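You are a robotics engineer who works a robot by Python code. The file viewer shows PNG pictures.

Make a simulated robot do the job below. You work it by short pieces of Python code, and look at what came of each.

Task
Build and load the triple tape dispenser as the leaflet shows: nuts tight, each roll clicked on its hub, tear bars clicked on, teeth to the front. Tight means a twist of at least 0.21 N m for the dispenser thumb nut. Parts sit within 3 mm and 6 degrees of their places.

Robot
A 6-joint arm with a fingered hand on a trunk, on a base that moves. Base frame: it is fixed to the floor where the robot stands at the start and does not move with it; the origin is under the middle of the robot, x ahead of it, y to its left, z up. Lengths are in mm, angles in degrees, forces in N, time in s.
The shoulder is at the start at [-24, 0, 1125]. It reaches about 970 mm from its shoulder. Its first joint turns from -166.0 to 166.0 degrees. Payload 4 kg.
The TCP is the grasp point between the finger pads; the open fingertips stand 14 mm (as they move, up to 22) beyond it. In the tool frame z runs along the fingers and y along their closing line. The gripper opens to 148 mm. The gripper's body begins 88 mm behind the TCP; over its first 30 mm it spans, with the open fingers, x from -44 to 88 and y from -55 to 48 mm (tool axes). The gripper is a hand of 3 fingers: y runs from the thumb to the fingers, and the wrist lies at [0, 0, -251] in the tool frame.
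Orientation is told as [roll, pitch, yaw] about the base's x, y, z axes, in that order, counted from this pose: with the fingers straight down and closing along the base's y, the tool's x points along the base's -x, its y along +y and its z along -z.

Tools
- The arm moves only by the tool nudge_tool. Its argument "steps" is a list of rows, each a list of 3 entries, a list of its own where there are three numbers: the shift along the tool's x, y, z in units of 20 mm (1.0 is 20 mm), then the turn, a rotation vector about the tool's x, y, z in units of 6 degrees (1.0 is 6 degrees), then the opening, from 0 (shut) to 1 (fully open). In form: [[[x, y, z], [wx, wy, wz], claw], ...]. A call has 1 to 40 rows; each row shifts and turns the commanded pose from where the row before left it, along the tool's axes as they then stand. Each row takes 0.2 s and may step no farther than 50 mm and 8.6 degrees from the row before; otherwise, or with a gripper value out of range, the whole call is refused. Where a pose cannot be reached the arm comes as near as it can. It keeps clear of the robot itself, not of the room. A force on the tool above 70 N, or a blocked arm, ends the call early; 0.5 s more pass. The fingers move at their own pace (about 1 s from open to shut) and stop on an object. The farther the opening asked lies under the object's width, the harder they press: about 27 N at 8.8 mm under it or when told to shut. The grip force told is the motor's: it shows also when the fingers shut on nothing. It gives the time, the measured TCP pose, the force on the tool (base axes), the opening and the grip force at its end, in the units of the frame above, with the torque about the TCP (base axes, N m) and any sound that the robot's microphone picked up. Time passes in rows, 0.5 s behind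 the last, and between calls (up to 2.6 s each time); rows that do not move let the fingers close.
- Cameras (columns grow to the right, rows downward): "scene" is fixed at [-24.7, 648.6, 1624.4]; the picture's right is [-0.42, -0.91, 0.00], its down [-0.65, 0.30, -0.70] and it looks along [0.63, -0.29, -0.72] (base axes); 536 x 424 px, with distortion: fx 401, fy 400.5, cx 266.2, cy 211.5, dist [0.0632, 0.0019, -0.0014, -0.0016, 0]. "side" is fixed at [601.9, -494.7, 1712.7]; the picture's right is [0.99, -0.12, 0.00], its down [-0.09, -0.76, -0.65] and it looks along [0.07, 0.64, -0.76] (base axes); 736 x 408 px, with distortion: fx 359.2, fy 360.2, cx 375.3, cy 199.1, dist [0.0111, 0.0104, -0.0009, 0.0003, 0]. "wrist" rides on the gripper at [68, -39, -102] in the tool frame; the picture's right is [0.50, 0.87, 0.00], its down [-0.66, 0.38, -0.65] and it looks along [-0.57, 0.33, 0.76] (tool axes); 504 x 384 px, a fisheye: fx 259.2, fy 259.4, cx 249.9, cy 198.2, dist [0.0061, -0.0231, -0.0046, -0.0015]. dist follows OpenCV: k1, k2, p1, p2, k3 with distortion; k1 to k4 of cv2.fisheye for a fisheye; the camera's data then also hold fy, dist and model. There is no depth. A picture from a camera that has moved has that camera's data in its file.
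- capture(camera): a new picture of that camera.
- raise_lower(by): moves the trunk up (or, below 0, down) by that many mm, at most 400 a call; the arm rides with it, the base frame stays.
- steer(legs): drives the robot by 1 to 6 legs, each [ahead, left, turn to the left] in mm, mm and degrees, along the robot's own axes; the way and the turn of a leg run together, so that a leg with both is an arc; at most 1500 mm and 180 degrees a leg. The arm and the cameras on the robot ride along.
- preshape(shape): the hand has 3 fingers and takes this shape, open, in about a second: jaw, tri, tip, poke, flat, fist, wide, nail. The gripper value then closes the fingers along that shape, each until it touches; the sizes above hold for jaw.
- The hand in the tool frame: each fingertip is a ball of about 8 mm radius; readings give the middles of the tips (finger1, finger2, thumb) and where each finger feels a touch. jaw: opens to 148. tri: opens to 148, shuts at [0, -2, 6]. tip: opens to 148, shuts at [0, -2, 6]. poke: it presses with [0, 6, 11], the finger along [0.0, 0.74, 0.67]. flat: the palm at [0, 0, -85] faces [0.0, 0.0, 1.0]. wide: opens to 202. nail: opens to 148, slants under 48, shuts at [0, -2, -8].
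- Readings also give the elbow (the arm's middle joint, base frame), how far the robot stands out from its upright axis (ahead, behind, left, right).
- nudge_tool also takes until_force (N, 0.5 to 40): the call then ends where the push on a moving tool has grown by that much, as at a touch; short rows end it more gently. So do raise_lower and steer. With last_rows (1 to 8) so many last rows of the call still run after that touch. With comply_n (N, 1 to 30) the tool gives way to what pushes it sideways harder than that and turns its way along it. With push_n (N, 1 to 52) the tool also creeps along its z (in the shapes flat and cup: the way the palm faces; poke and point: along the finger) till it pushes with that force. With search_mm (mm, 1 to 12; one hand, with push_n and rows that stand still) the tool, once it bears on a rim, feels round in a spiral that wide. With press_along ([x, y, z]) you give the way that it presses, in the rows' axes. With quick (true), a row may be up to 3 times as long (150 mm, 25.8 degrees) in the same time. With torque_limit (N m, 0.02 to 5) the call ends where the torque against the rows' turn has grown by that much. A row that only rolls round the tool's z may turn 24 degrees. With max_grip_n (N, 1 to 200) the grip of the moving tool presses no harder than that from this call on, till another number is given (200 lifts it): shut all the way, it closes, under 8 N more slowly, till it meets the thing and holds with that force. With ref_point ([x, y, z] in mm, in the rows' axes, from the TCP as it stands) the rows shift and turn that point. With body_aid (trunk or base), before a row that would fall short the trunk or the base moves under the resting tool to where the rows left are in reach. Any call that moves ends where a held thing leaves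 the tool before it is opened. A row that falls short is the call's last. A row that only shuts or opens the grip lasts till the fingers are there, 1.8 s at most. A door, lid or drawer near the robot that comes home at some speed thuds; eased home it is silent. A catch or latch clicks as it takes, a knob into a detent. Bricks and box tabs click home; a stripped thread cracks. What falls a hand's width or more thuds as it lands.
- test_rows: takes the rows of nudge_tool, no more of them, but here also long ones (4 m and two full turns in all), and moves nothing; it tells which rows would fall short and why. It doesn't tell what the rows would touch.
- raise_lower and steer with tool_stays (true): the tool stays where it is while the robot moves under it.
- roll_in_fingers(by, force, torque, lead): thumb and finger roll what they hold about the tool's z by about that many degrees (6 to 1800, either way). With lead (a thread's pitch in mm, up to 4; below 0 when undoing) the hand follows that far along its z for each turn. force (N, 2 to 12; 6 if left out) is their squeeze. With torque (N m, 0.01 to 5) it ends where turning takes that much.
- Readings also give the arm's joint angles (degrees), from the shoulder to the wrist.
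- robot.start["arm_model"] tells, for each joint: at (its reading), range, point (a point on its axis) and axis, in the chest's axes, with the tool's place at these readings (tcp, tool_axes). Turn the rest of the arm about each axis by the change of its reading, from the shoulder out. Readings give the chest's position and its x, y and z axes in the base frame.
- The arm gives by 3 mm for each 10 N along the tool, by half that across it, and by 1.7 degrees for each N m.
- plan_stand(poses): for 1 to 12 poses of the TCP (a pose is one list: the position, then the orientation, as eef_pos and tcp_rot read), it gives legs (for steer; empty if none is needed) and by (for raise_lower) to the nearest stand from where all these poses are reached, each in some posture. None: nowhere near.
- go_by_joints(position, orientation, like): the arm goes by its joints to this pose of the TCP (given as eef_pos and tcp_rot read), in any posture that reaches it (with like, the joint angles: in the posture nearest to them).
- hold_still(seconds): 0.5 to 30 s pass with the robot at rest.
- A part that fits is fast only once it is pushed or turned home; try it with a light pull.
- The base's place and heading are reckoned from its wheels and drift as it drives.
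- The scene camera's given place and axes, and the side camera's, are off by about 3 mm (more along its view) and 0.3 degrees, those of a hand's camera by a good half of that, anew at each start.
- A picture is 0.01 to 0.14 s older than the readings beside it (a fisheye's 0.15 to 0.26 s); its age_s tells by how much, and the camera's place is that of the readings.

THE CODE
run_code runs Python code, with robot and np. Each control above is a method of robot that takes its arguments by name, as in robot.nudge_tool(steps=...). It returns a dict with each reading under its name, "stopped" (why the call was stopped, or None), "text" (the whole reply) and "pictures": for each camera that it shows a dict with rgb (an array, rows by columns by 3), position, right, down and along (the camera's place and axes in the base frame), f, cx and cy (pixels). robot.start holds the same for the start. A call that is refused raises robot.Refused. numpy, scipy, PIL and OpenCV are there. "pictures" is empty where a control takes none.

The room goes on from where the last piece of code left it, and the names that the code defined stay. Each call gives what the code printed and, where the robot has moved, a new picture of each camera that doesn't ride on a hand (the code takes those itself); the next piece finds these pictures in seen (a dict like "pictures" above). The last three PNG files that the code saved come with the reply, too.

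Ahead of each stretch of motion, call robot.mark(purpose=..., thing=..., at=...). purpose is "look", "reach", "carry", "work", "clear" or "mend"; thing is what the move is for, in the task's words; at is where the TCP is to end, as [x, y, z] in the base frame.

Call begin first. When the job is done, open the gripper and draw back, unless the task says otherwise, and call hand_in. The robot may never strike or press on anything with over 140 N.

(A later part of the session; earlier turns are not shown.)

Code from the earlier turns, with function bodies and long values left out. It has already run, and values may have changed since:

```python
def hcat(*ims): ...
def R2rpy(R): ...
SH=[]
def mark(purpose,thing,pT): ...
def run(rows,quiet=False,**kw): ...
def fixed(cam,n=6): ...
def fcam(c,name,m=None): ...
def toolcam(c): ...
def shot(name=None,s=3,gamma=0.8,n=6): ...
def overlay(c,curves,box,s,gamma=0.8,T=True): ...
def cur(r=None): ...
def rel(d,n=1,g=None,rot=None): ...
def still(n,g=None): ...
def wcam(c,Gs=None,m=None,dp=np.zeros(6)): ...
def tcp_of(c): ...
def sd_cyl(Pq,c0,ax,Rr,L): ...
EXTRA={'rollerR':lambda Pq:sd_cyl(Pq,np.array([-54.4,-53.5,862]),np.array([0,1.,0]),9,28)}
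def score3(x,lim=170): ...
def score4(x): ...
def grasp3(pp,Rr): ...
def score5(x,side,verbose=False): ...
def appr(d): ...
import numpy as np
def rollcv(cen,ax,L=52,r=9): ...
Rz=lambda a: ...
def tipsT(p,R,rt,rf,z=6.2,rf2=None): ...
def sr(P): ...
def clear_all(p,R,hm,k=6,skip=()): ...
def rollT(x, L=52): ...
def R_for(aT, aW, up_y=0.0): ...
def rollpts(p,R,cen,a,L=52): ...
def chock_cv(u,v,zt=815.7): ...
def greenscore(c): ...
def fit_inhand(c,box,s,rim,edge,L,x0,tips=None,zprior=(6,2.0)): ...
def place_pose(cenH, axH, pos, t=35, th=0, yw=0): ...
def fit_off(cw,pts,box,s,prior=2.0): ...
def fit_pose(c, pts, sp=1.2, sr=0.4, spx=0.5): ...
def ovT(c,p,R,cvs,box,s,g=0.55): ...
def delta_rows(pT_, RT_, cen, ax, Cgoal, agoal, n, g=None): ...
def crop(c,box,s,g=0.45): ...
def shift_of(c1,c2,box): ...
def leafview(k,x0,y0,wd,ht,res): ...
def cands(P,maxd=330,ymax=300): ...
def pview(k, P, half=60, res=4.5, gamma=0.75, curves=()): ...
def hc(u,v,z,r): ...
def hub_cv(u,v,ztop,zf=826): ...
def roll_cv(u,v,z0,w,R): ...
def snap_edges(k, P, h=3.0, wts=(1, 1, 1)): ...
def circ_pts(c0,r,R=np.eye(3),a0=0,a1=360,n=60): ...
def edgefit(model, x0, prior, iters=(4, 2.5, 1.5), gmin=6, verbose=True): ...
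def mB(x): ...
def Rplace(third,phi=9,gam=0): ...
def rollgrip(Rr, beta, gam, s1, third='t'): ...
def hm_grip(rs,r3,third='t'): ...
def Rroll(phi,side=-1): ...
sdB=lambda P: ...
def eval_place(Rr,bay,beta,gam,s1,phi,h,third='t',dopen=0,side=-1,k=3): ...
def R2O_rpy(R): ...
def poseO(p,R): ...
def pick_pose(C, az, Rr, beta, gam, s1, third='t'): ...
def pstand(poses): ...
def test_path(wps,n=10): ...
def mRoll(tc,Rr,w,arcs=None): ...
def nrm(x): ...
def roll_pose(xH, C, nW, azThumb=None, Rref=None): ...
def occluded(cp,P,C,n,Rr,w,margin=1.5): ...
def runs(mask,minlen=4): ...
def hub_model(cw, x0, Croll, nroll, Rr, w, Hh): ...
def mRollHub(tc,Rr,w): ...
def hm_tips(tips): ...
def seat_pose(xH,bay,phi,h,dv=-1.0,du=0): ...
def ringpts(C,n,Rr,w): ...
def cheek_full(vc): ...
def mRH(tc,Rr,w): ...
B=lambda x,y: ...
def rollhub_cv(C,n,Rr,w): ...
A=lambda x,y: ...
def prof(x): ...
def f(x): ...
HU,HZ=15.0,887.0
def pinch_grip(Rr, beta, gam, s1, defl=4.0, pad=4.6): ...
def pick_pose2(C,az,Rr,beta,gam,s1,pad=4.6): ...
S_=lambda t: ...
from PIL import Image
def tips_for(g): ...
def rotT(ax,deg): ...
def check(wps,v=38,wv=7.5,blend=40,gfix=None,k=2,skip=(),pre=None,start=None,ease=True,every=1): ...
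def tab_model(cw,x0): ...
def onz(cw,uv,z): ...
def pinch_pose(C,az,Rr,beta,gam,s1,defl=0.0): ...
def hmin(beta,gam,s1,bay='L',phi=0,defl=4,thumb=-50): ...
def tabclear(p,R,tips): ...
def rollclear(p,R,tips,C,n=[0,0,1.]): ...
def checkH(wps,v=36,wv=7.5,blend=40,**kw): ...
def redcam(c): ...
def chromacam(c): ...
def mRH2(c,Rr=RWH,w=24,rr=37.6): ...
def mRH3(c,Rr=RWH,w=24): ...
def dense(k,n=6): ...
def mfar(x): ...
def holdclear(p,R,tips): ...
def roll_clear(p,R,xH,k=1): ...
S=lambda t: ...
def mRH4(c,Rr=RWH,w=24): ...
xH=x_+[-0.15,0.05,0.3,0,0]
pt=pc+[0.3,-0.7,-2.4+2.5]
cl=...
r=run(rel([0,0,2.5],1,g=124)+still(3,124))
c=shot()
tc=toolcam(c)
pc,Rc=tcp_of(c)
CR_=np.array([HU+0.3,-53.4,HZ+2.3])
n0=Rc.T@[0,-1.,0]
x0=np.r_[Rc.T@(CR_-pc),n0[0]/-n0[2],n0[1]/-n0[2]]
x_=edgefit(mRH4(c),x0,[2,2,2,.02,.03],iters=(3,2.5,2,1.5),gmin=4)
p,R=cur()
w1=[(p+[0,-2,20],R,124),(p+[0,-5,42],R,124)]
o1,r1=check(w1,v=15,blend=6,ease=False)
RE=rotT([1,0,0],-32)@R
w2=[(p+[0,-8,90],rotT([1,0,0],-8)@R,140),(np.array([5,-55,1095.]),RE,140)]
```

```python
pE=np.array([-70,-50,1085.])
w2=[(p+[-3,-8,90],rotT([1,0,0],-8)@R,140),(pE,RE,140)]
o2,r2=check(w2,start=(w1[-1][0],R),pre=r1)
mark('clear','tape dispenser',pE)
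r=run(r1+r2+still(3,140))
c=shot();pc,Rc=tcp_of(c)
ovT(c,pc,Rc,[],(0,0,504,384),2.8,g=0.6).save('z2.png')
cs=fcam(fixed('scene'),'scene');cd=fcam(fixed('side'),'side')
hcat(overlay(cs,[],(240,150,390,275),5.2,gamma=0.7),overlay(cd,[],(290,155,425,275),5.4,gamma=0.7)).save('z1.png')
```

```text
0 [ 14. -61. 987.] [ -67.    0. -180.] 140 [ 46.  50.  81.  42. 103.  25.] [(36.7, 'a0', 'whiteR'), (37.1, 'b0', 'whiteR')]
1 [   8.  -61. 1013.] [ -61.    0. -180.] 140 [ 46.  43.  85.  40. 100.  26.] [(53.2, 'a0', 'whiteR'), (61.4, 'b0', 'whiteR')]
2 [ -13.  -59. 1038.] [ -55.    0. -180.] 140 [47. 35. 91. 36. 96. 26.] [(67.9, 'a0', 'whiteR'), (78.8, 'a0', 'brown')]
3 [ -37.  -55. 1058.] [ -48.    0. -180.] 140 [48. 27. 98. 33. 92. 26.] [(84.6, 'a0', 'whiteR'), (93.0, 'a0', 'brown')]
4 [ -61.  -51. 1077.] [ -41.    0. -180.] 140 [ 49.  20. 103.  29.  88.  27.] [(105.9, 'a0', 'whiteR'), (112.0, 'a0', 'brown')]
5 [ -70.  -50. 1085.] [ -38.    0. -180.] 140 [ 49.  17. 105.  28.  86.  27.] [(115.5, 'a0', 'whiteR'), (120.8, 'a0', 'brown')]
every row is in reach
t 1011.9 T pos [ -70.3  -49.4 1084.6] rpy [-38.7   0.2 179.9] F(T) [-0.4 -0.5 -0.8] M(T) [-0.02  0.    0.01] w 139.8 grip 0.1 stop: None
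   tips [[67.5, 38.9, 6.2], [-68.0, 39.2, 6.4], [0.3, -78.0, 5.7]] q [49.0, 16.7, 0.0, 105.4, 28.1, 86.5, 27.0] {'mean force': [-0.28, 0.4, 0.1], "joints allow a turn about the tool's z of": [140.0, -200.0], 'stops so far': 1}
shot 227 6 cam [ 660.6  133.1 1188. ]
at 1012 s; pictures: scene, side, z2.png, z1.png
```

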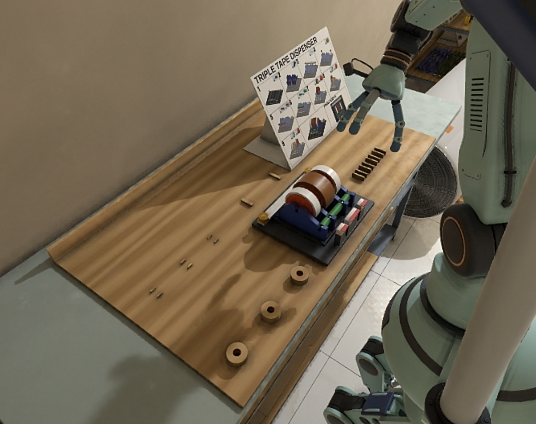

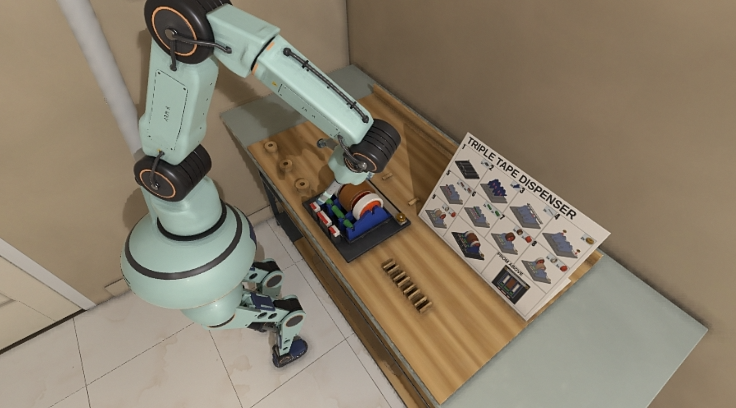

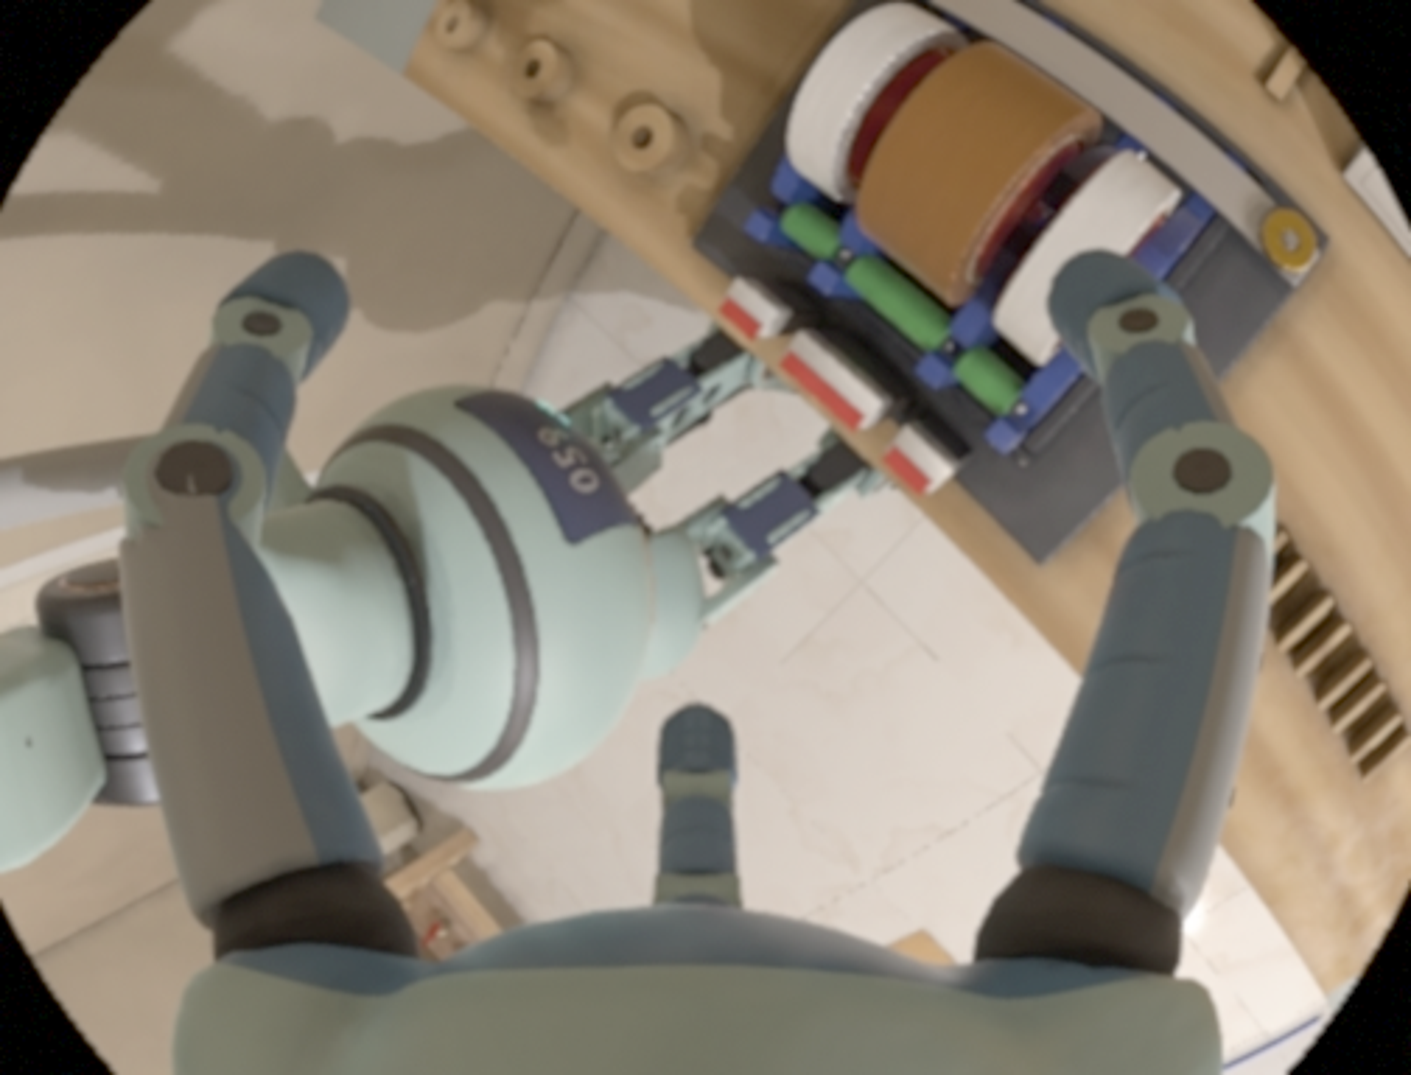

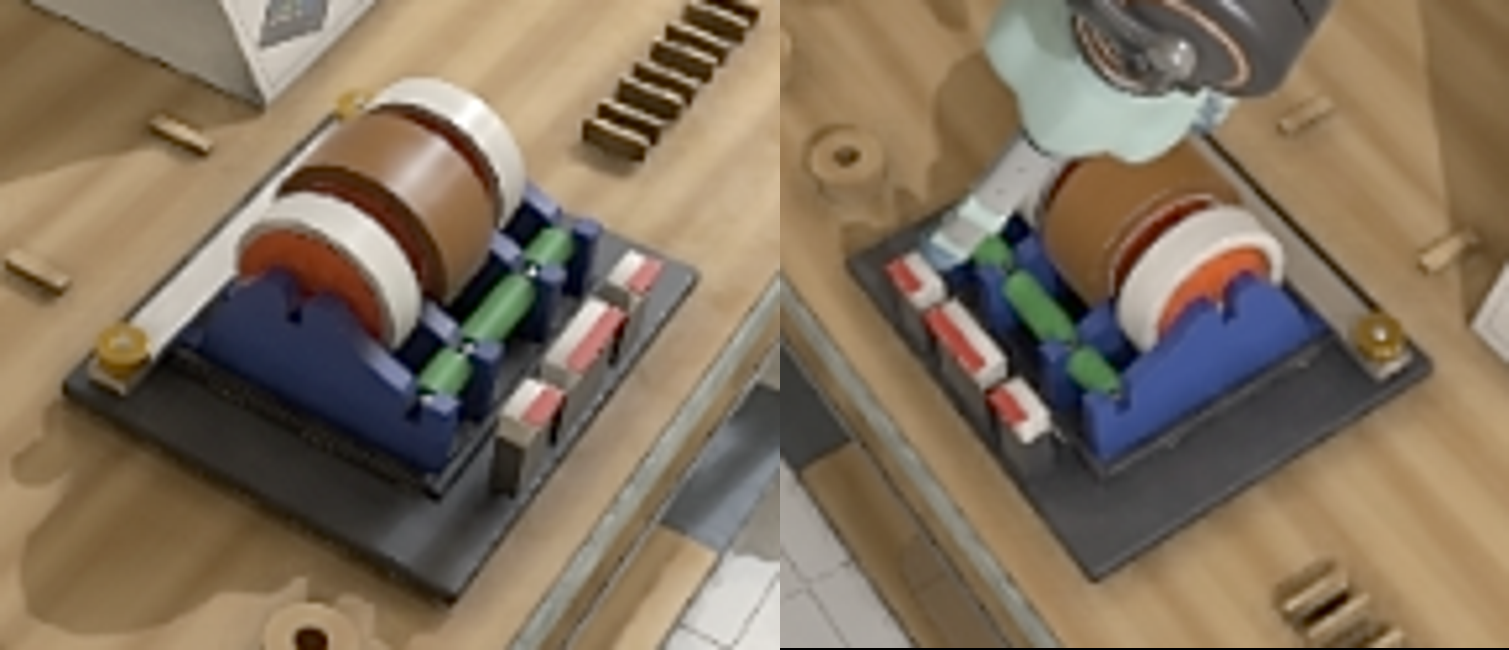

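```python
Ry=np.c_[[1.,0,0],[0,0,1.],[0,-1.,0]]
cv=[]
for v0,w,Rr in ((53.15,24,47.3),(-0.85,48,52),(-54.8,24,47.3)):
    for s in (-1,1): cv.append(circ_pts([HU,v0+s*w/2,HZ],Rr,Ry,-10,190))
for v,h in ((54.4,13.5),(0.4,25.5),(-53.6,13.5)):
    cv.append(np.array([[-112,v-h,879],[-112,v+h,879],[-101.8,v+h,879],[-101.8,v-h,879],[-112,v-h,879]],float))
    cv.append(np.array([[-54.4,v-h,861],[-54.4,v+h,861]],float))
hcat(overlay(cs,cv,(270,155,375,250),7,gamma=0.7),overlay(cd,cv,(300,170,405,255),7,gamma=0.7)).save('z1.png')
ovT(c,pc,Rc,cv,(235,0,445,190),6,g=0.7).save('z2.png')
s0=robot.start['pictures']
hcat(Image.fromarray(s0['side']['rgb']),Image.fromarray(cd['rgb'])).save('z3.png')
```

```text
at 1012 s; pictures: z1.png, z2.png, z3.png
```

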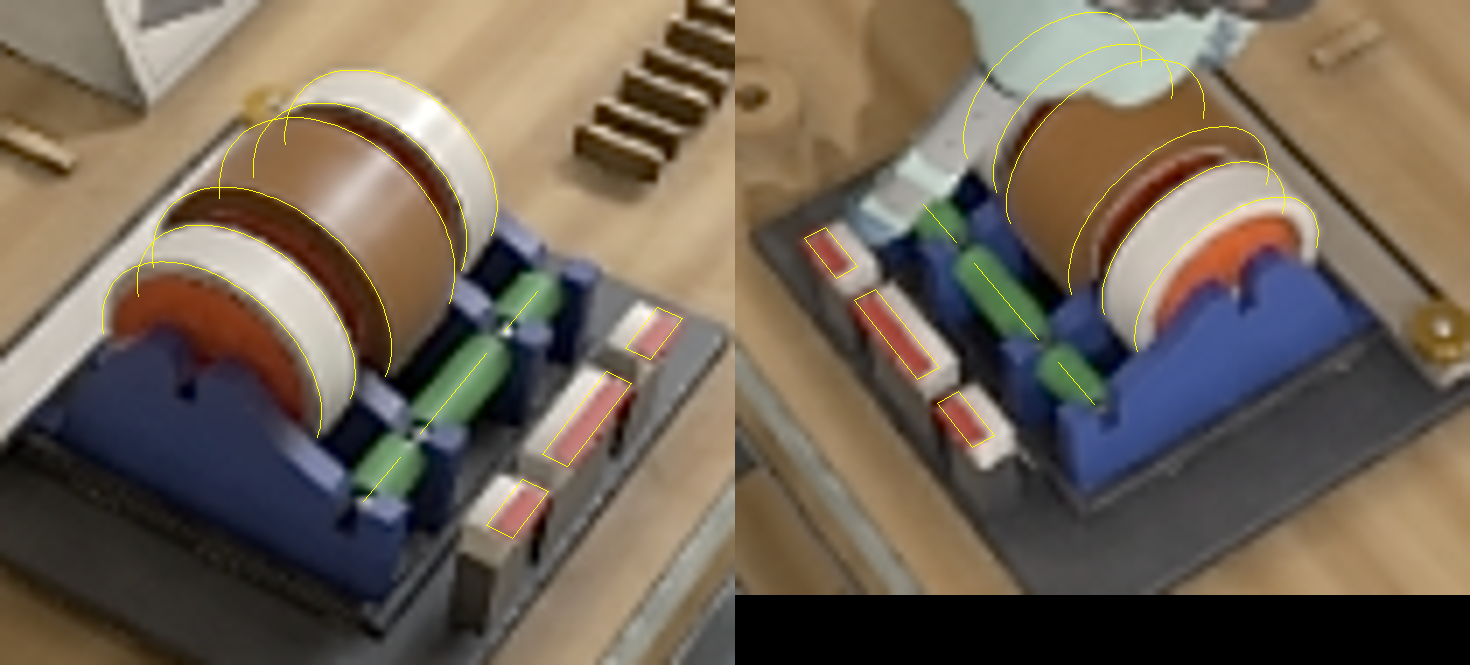

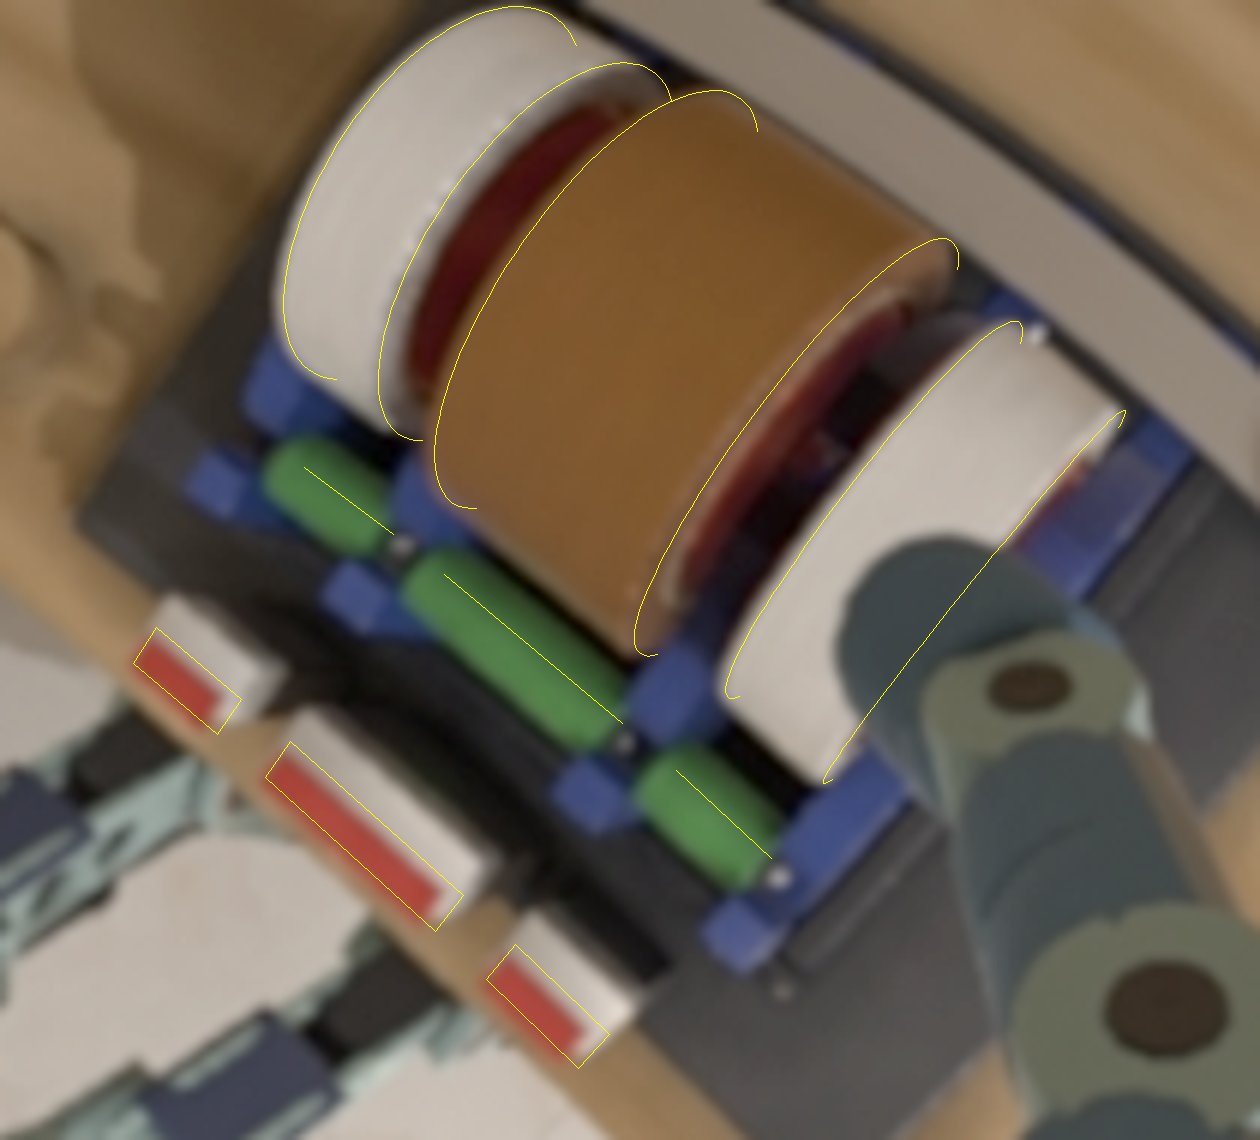

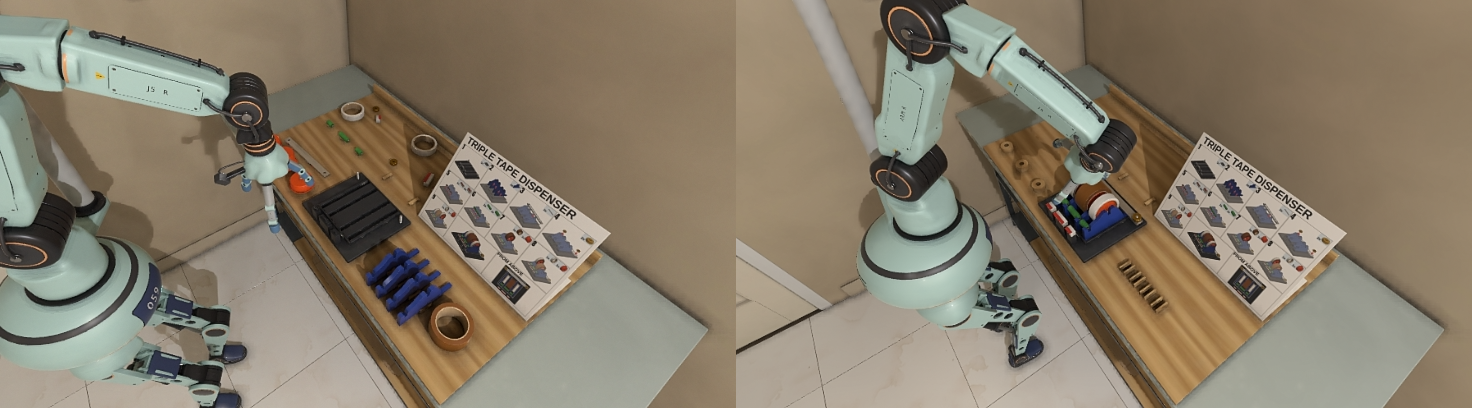

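```python
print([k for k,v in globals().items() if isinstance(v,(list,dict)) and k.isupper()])
for i,c_ in enumerate(SH):
    r_=c_.get('r',{})
    tq=r_.get('torque')
    s=str(r_.get('stopped'))
    if tq is not None and (abs(tq[2])>0.12 or 'torque' in s):
        print(i,r_.get('time'),r_.get('eef_pos'),tq,r_.get('shape'),s[:110])
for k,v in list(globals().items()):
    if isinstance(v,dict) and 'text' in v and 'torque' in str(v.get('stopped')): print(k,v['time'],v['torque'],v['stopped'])
```

```text
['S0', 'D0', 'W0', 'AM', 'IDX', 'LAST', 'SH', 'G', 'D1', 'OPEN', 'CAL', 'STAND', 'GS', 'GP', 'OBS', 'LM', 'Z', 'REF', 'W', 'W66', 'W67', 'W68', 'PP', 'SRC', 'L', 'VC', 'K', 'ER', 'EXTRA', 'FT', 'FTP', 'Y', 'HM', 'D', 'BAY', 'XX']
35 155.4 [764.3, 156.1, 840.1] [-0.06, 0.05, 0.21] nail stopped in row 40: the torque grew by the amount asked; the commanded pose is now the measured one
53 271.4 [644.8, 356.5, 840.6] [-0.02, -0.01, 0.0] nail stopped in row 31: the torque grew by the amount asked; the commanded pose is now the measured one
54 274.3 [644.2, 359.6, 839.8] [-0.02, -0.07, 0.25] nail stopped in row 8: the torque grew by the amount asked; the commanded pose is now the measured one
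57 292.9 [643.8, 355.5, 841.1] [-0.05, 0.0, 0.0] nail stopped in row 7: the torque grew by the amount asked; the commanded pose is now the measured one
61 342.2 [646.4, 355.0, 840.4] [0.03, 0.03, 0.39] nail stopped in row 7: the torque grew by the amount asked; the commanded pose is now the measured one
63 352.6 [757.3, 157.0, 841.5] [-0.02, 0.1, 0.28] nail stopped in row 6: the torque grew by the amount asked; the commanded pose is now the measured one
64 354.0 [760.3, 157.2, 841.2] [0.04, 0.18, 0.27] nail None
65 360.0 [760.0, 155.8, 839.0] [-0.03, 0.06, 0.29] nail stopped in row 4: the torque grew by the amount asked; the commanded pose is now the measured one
at 1012 s; pictures: none, as the robot has not moved
```

Request:
hand_in()

```text
Handed in.
```

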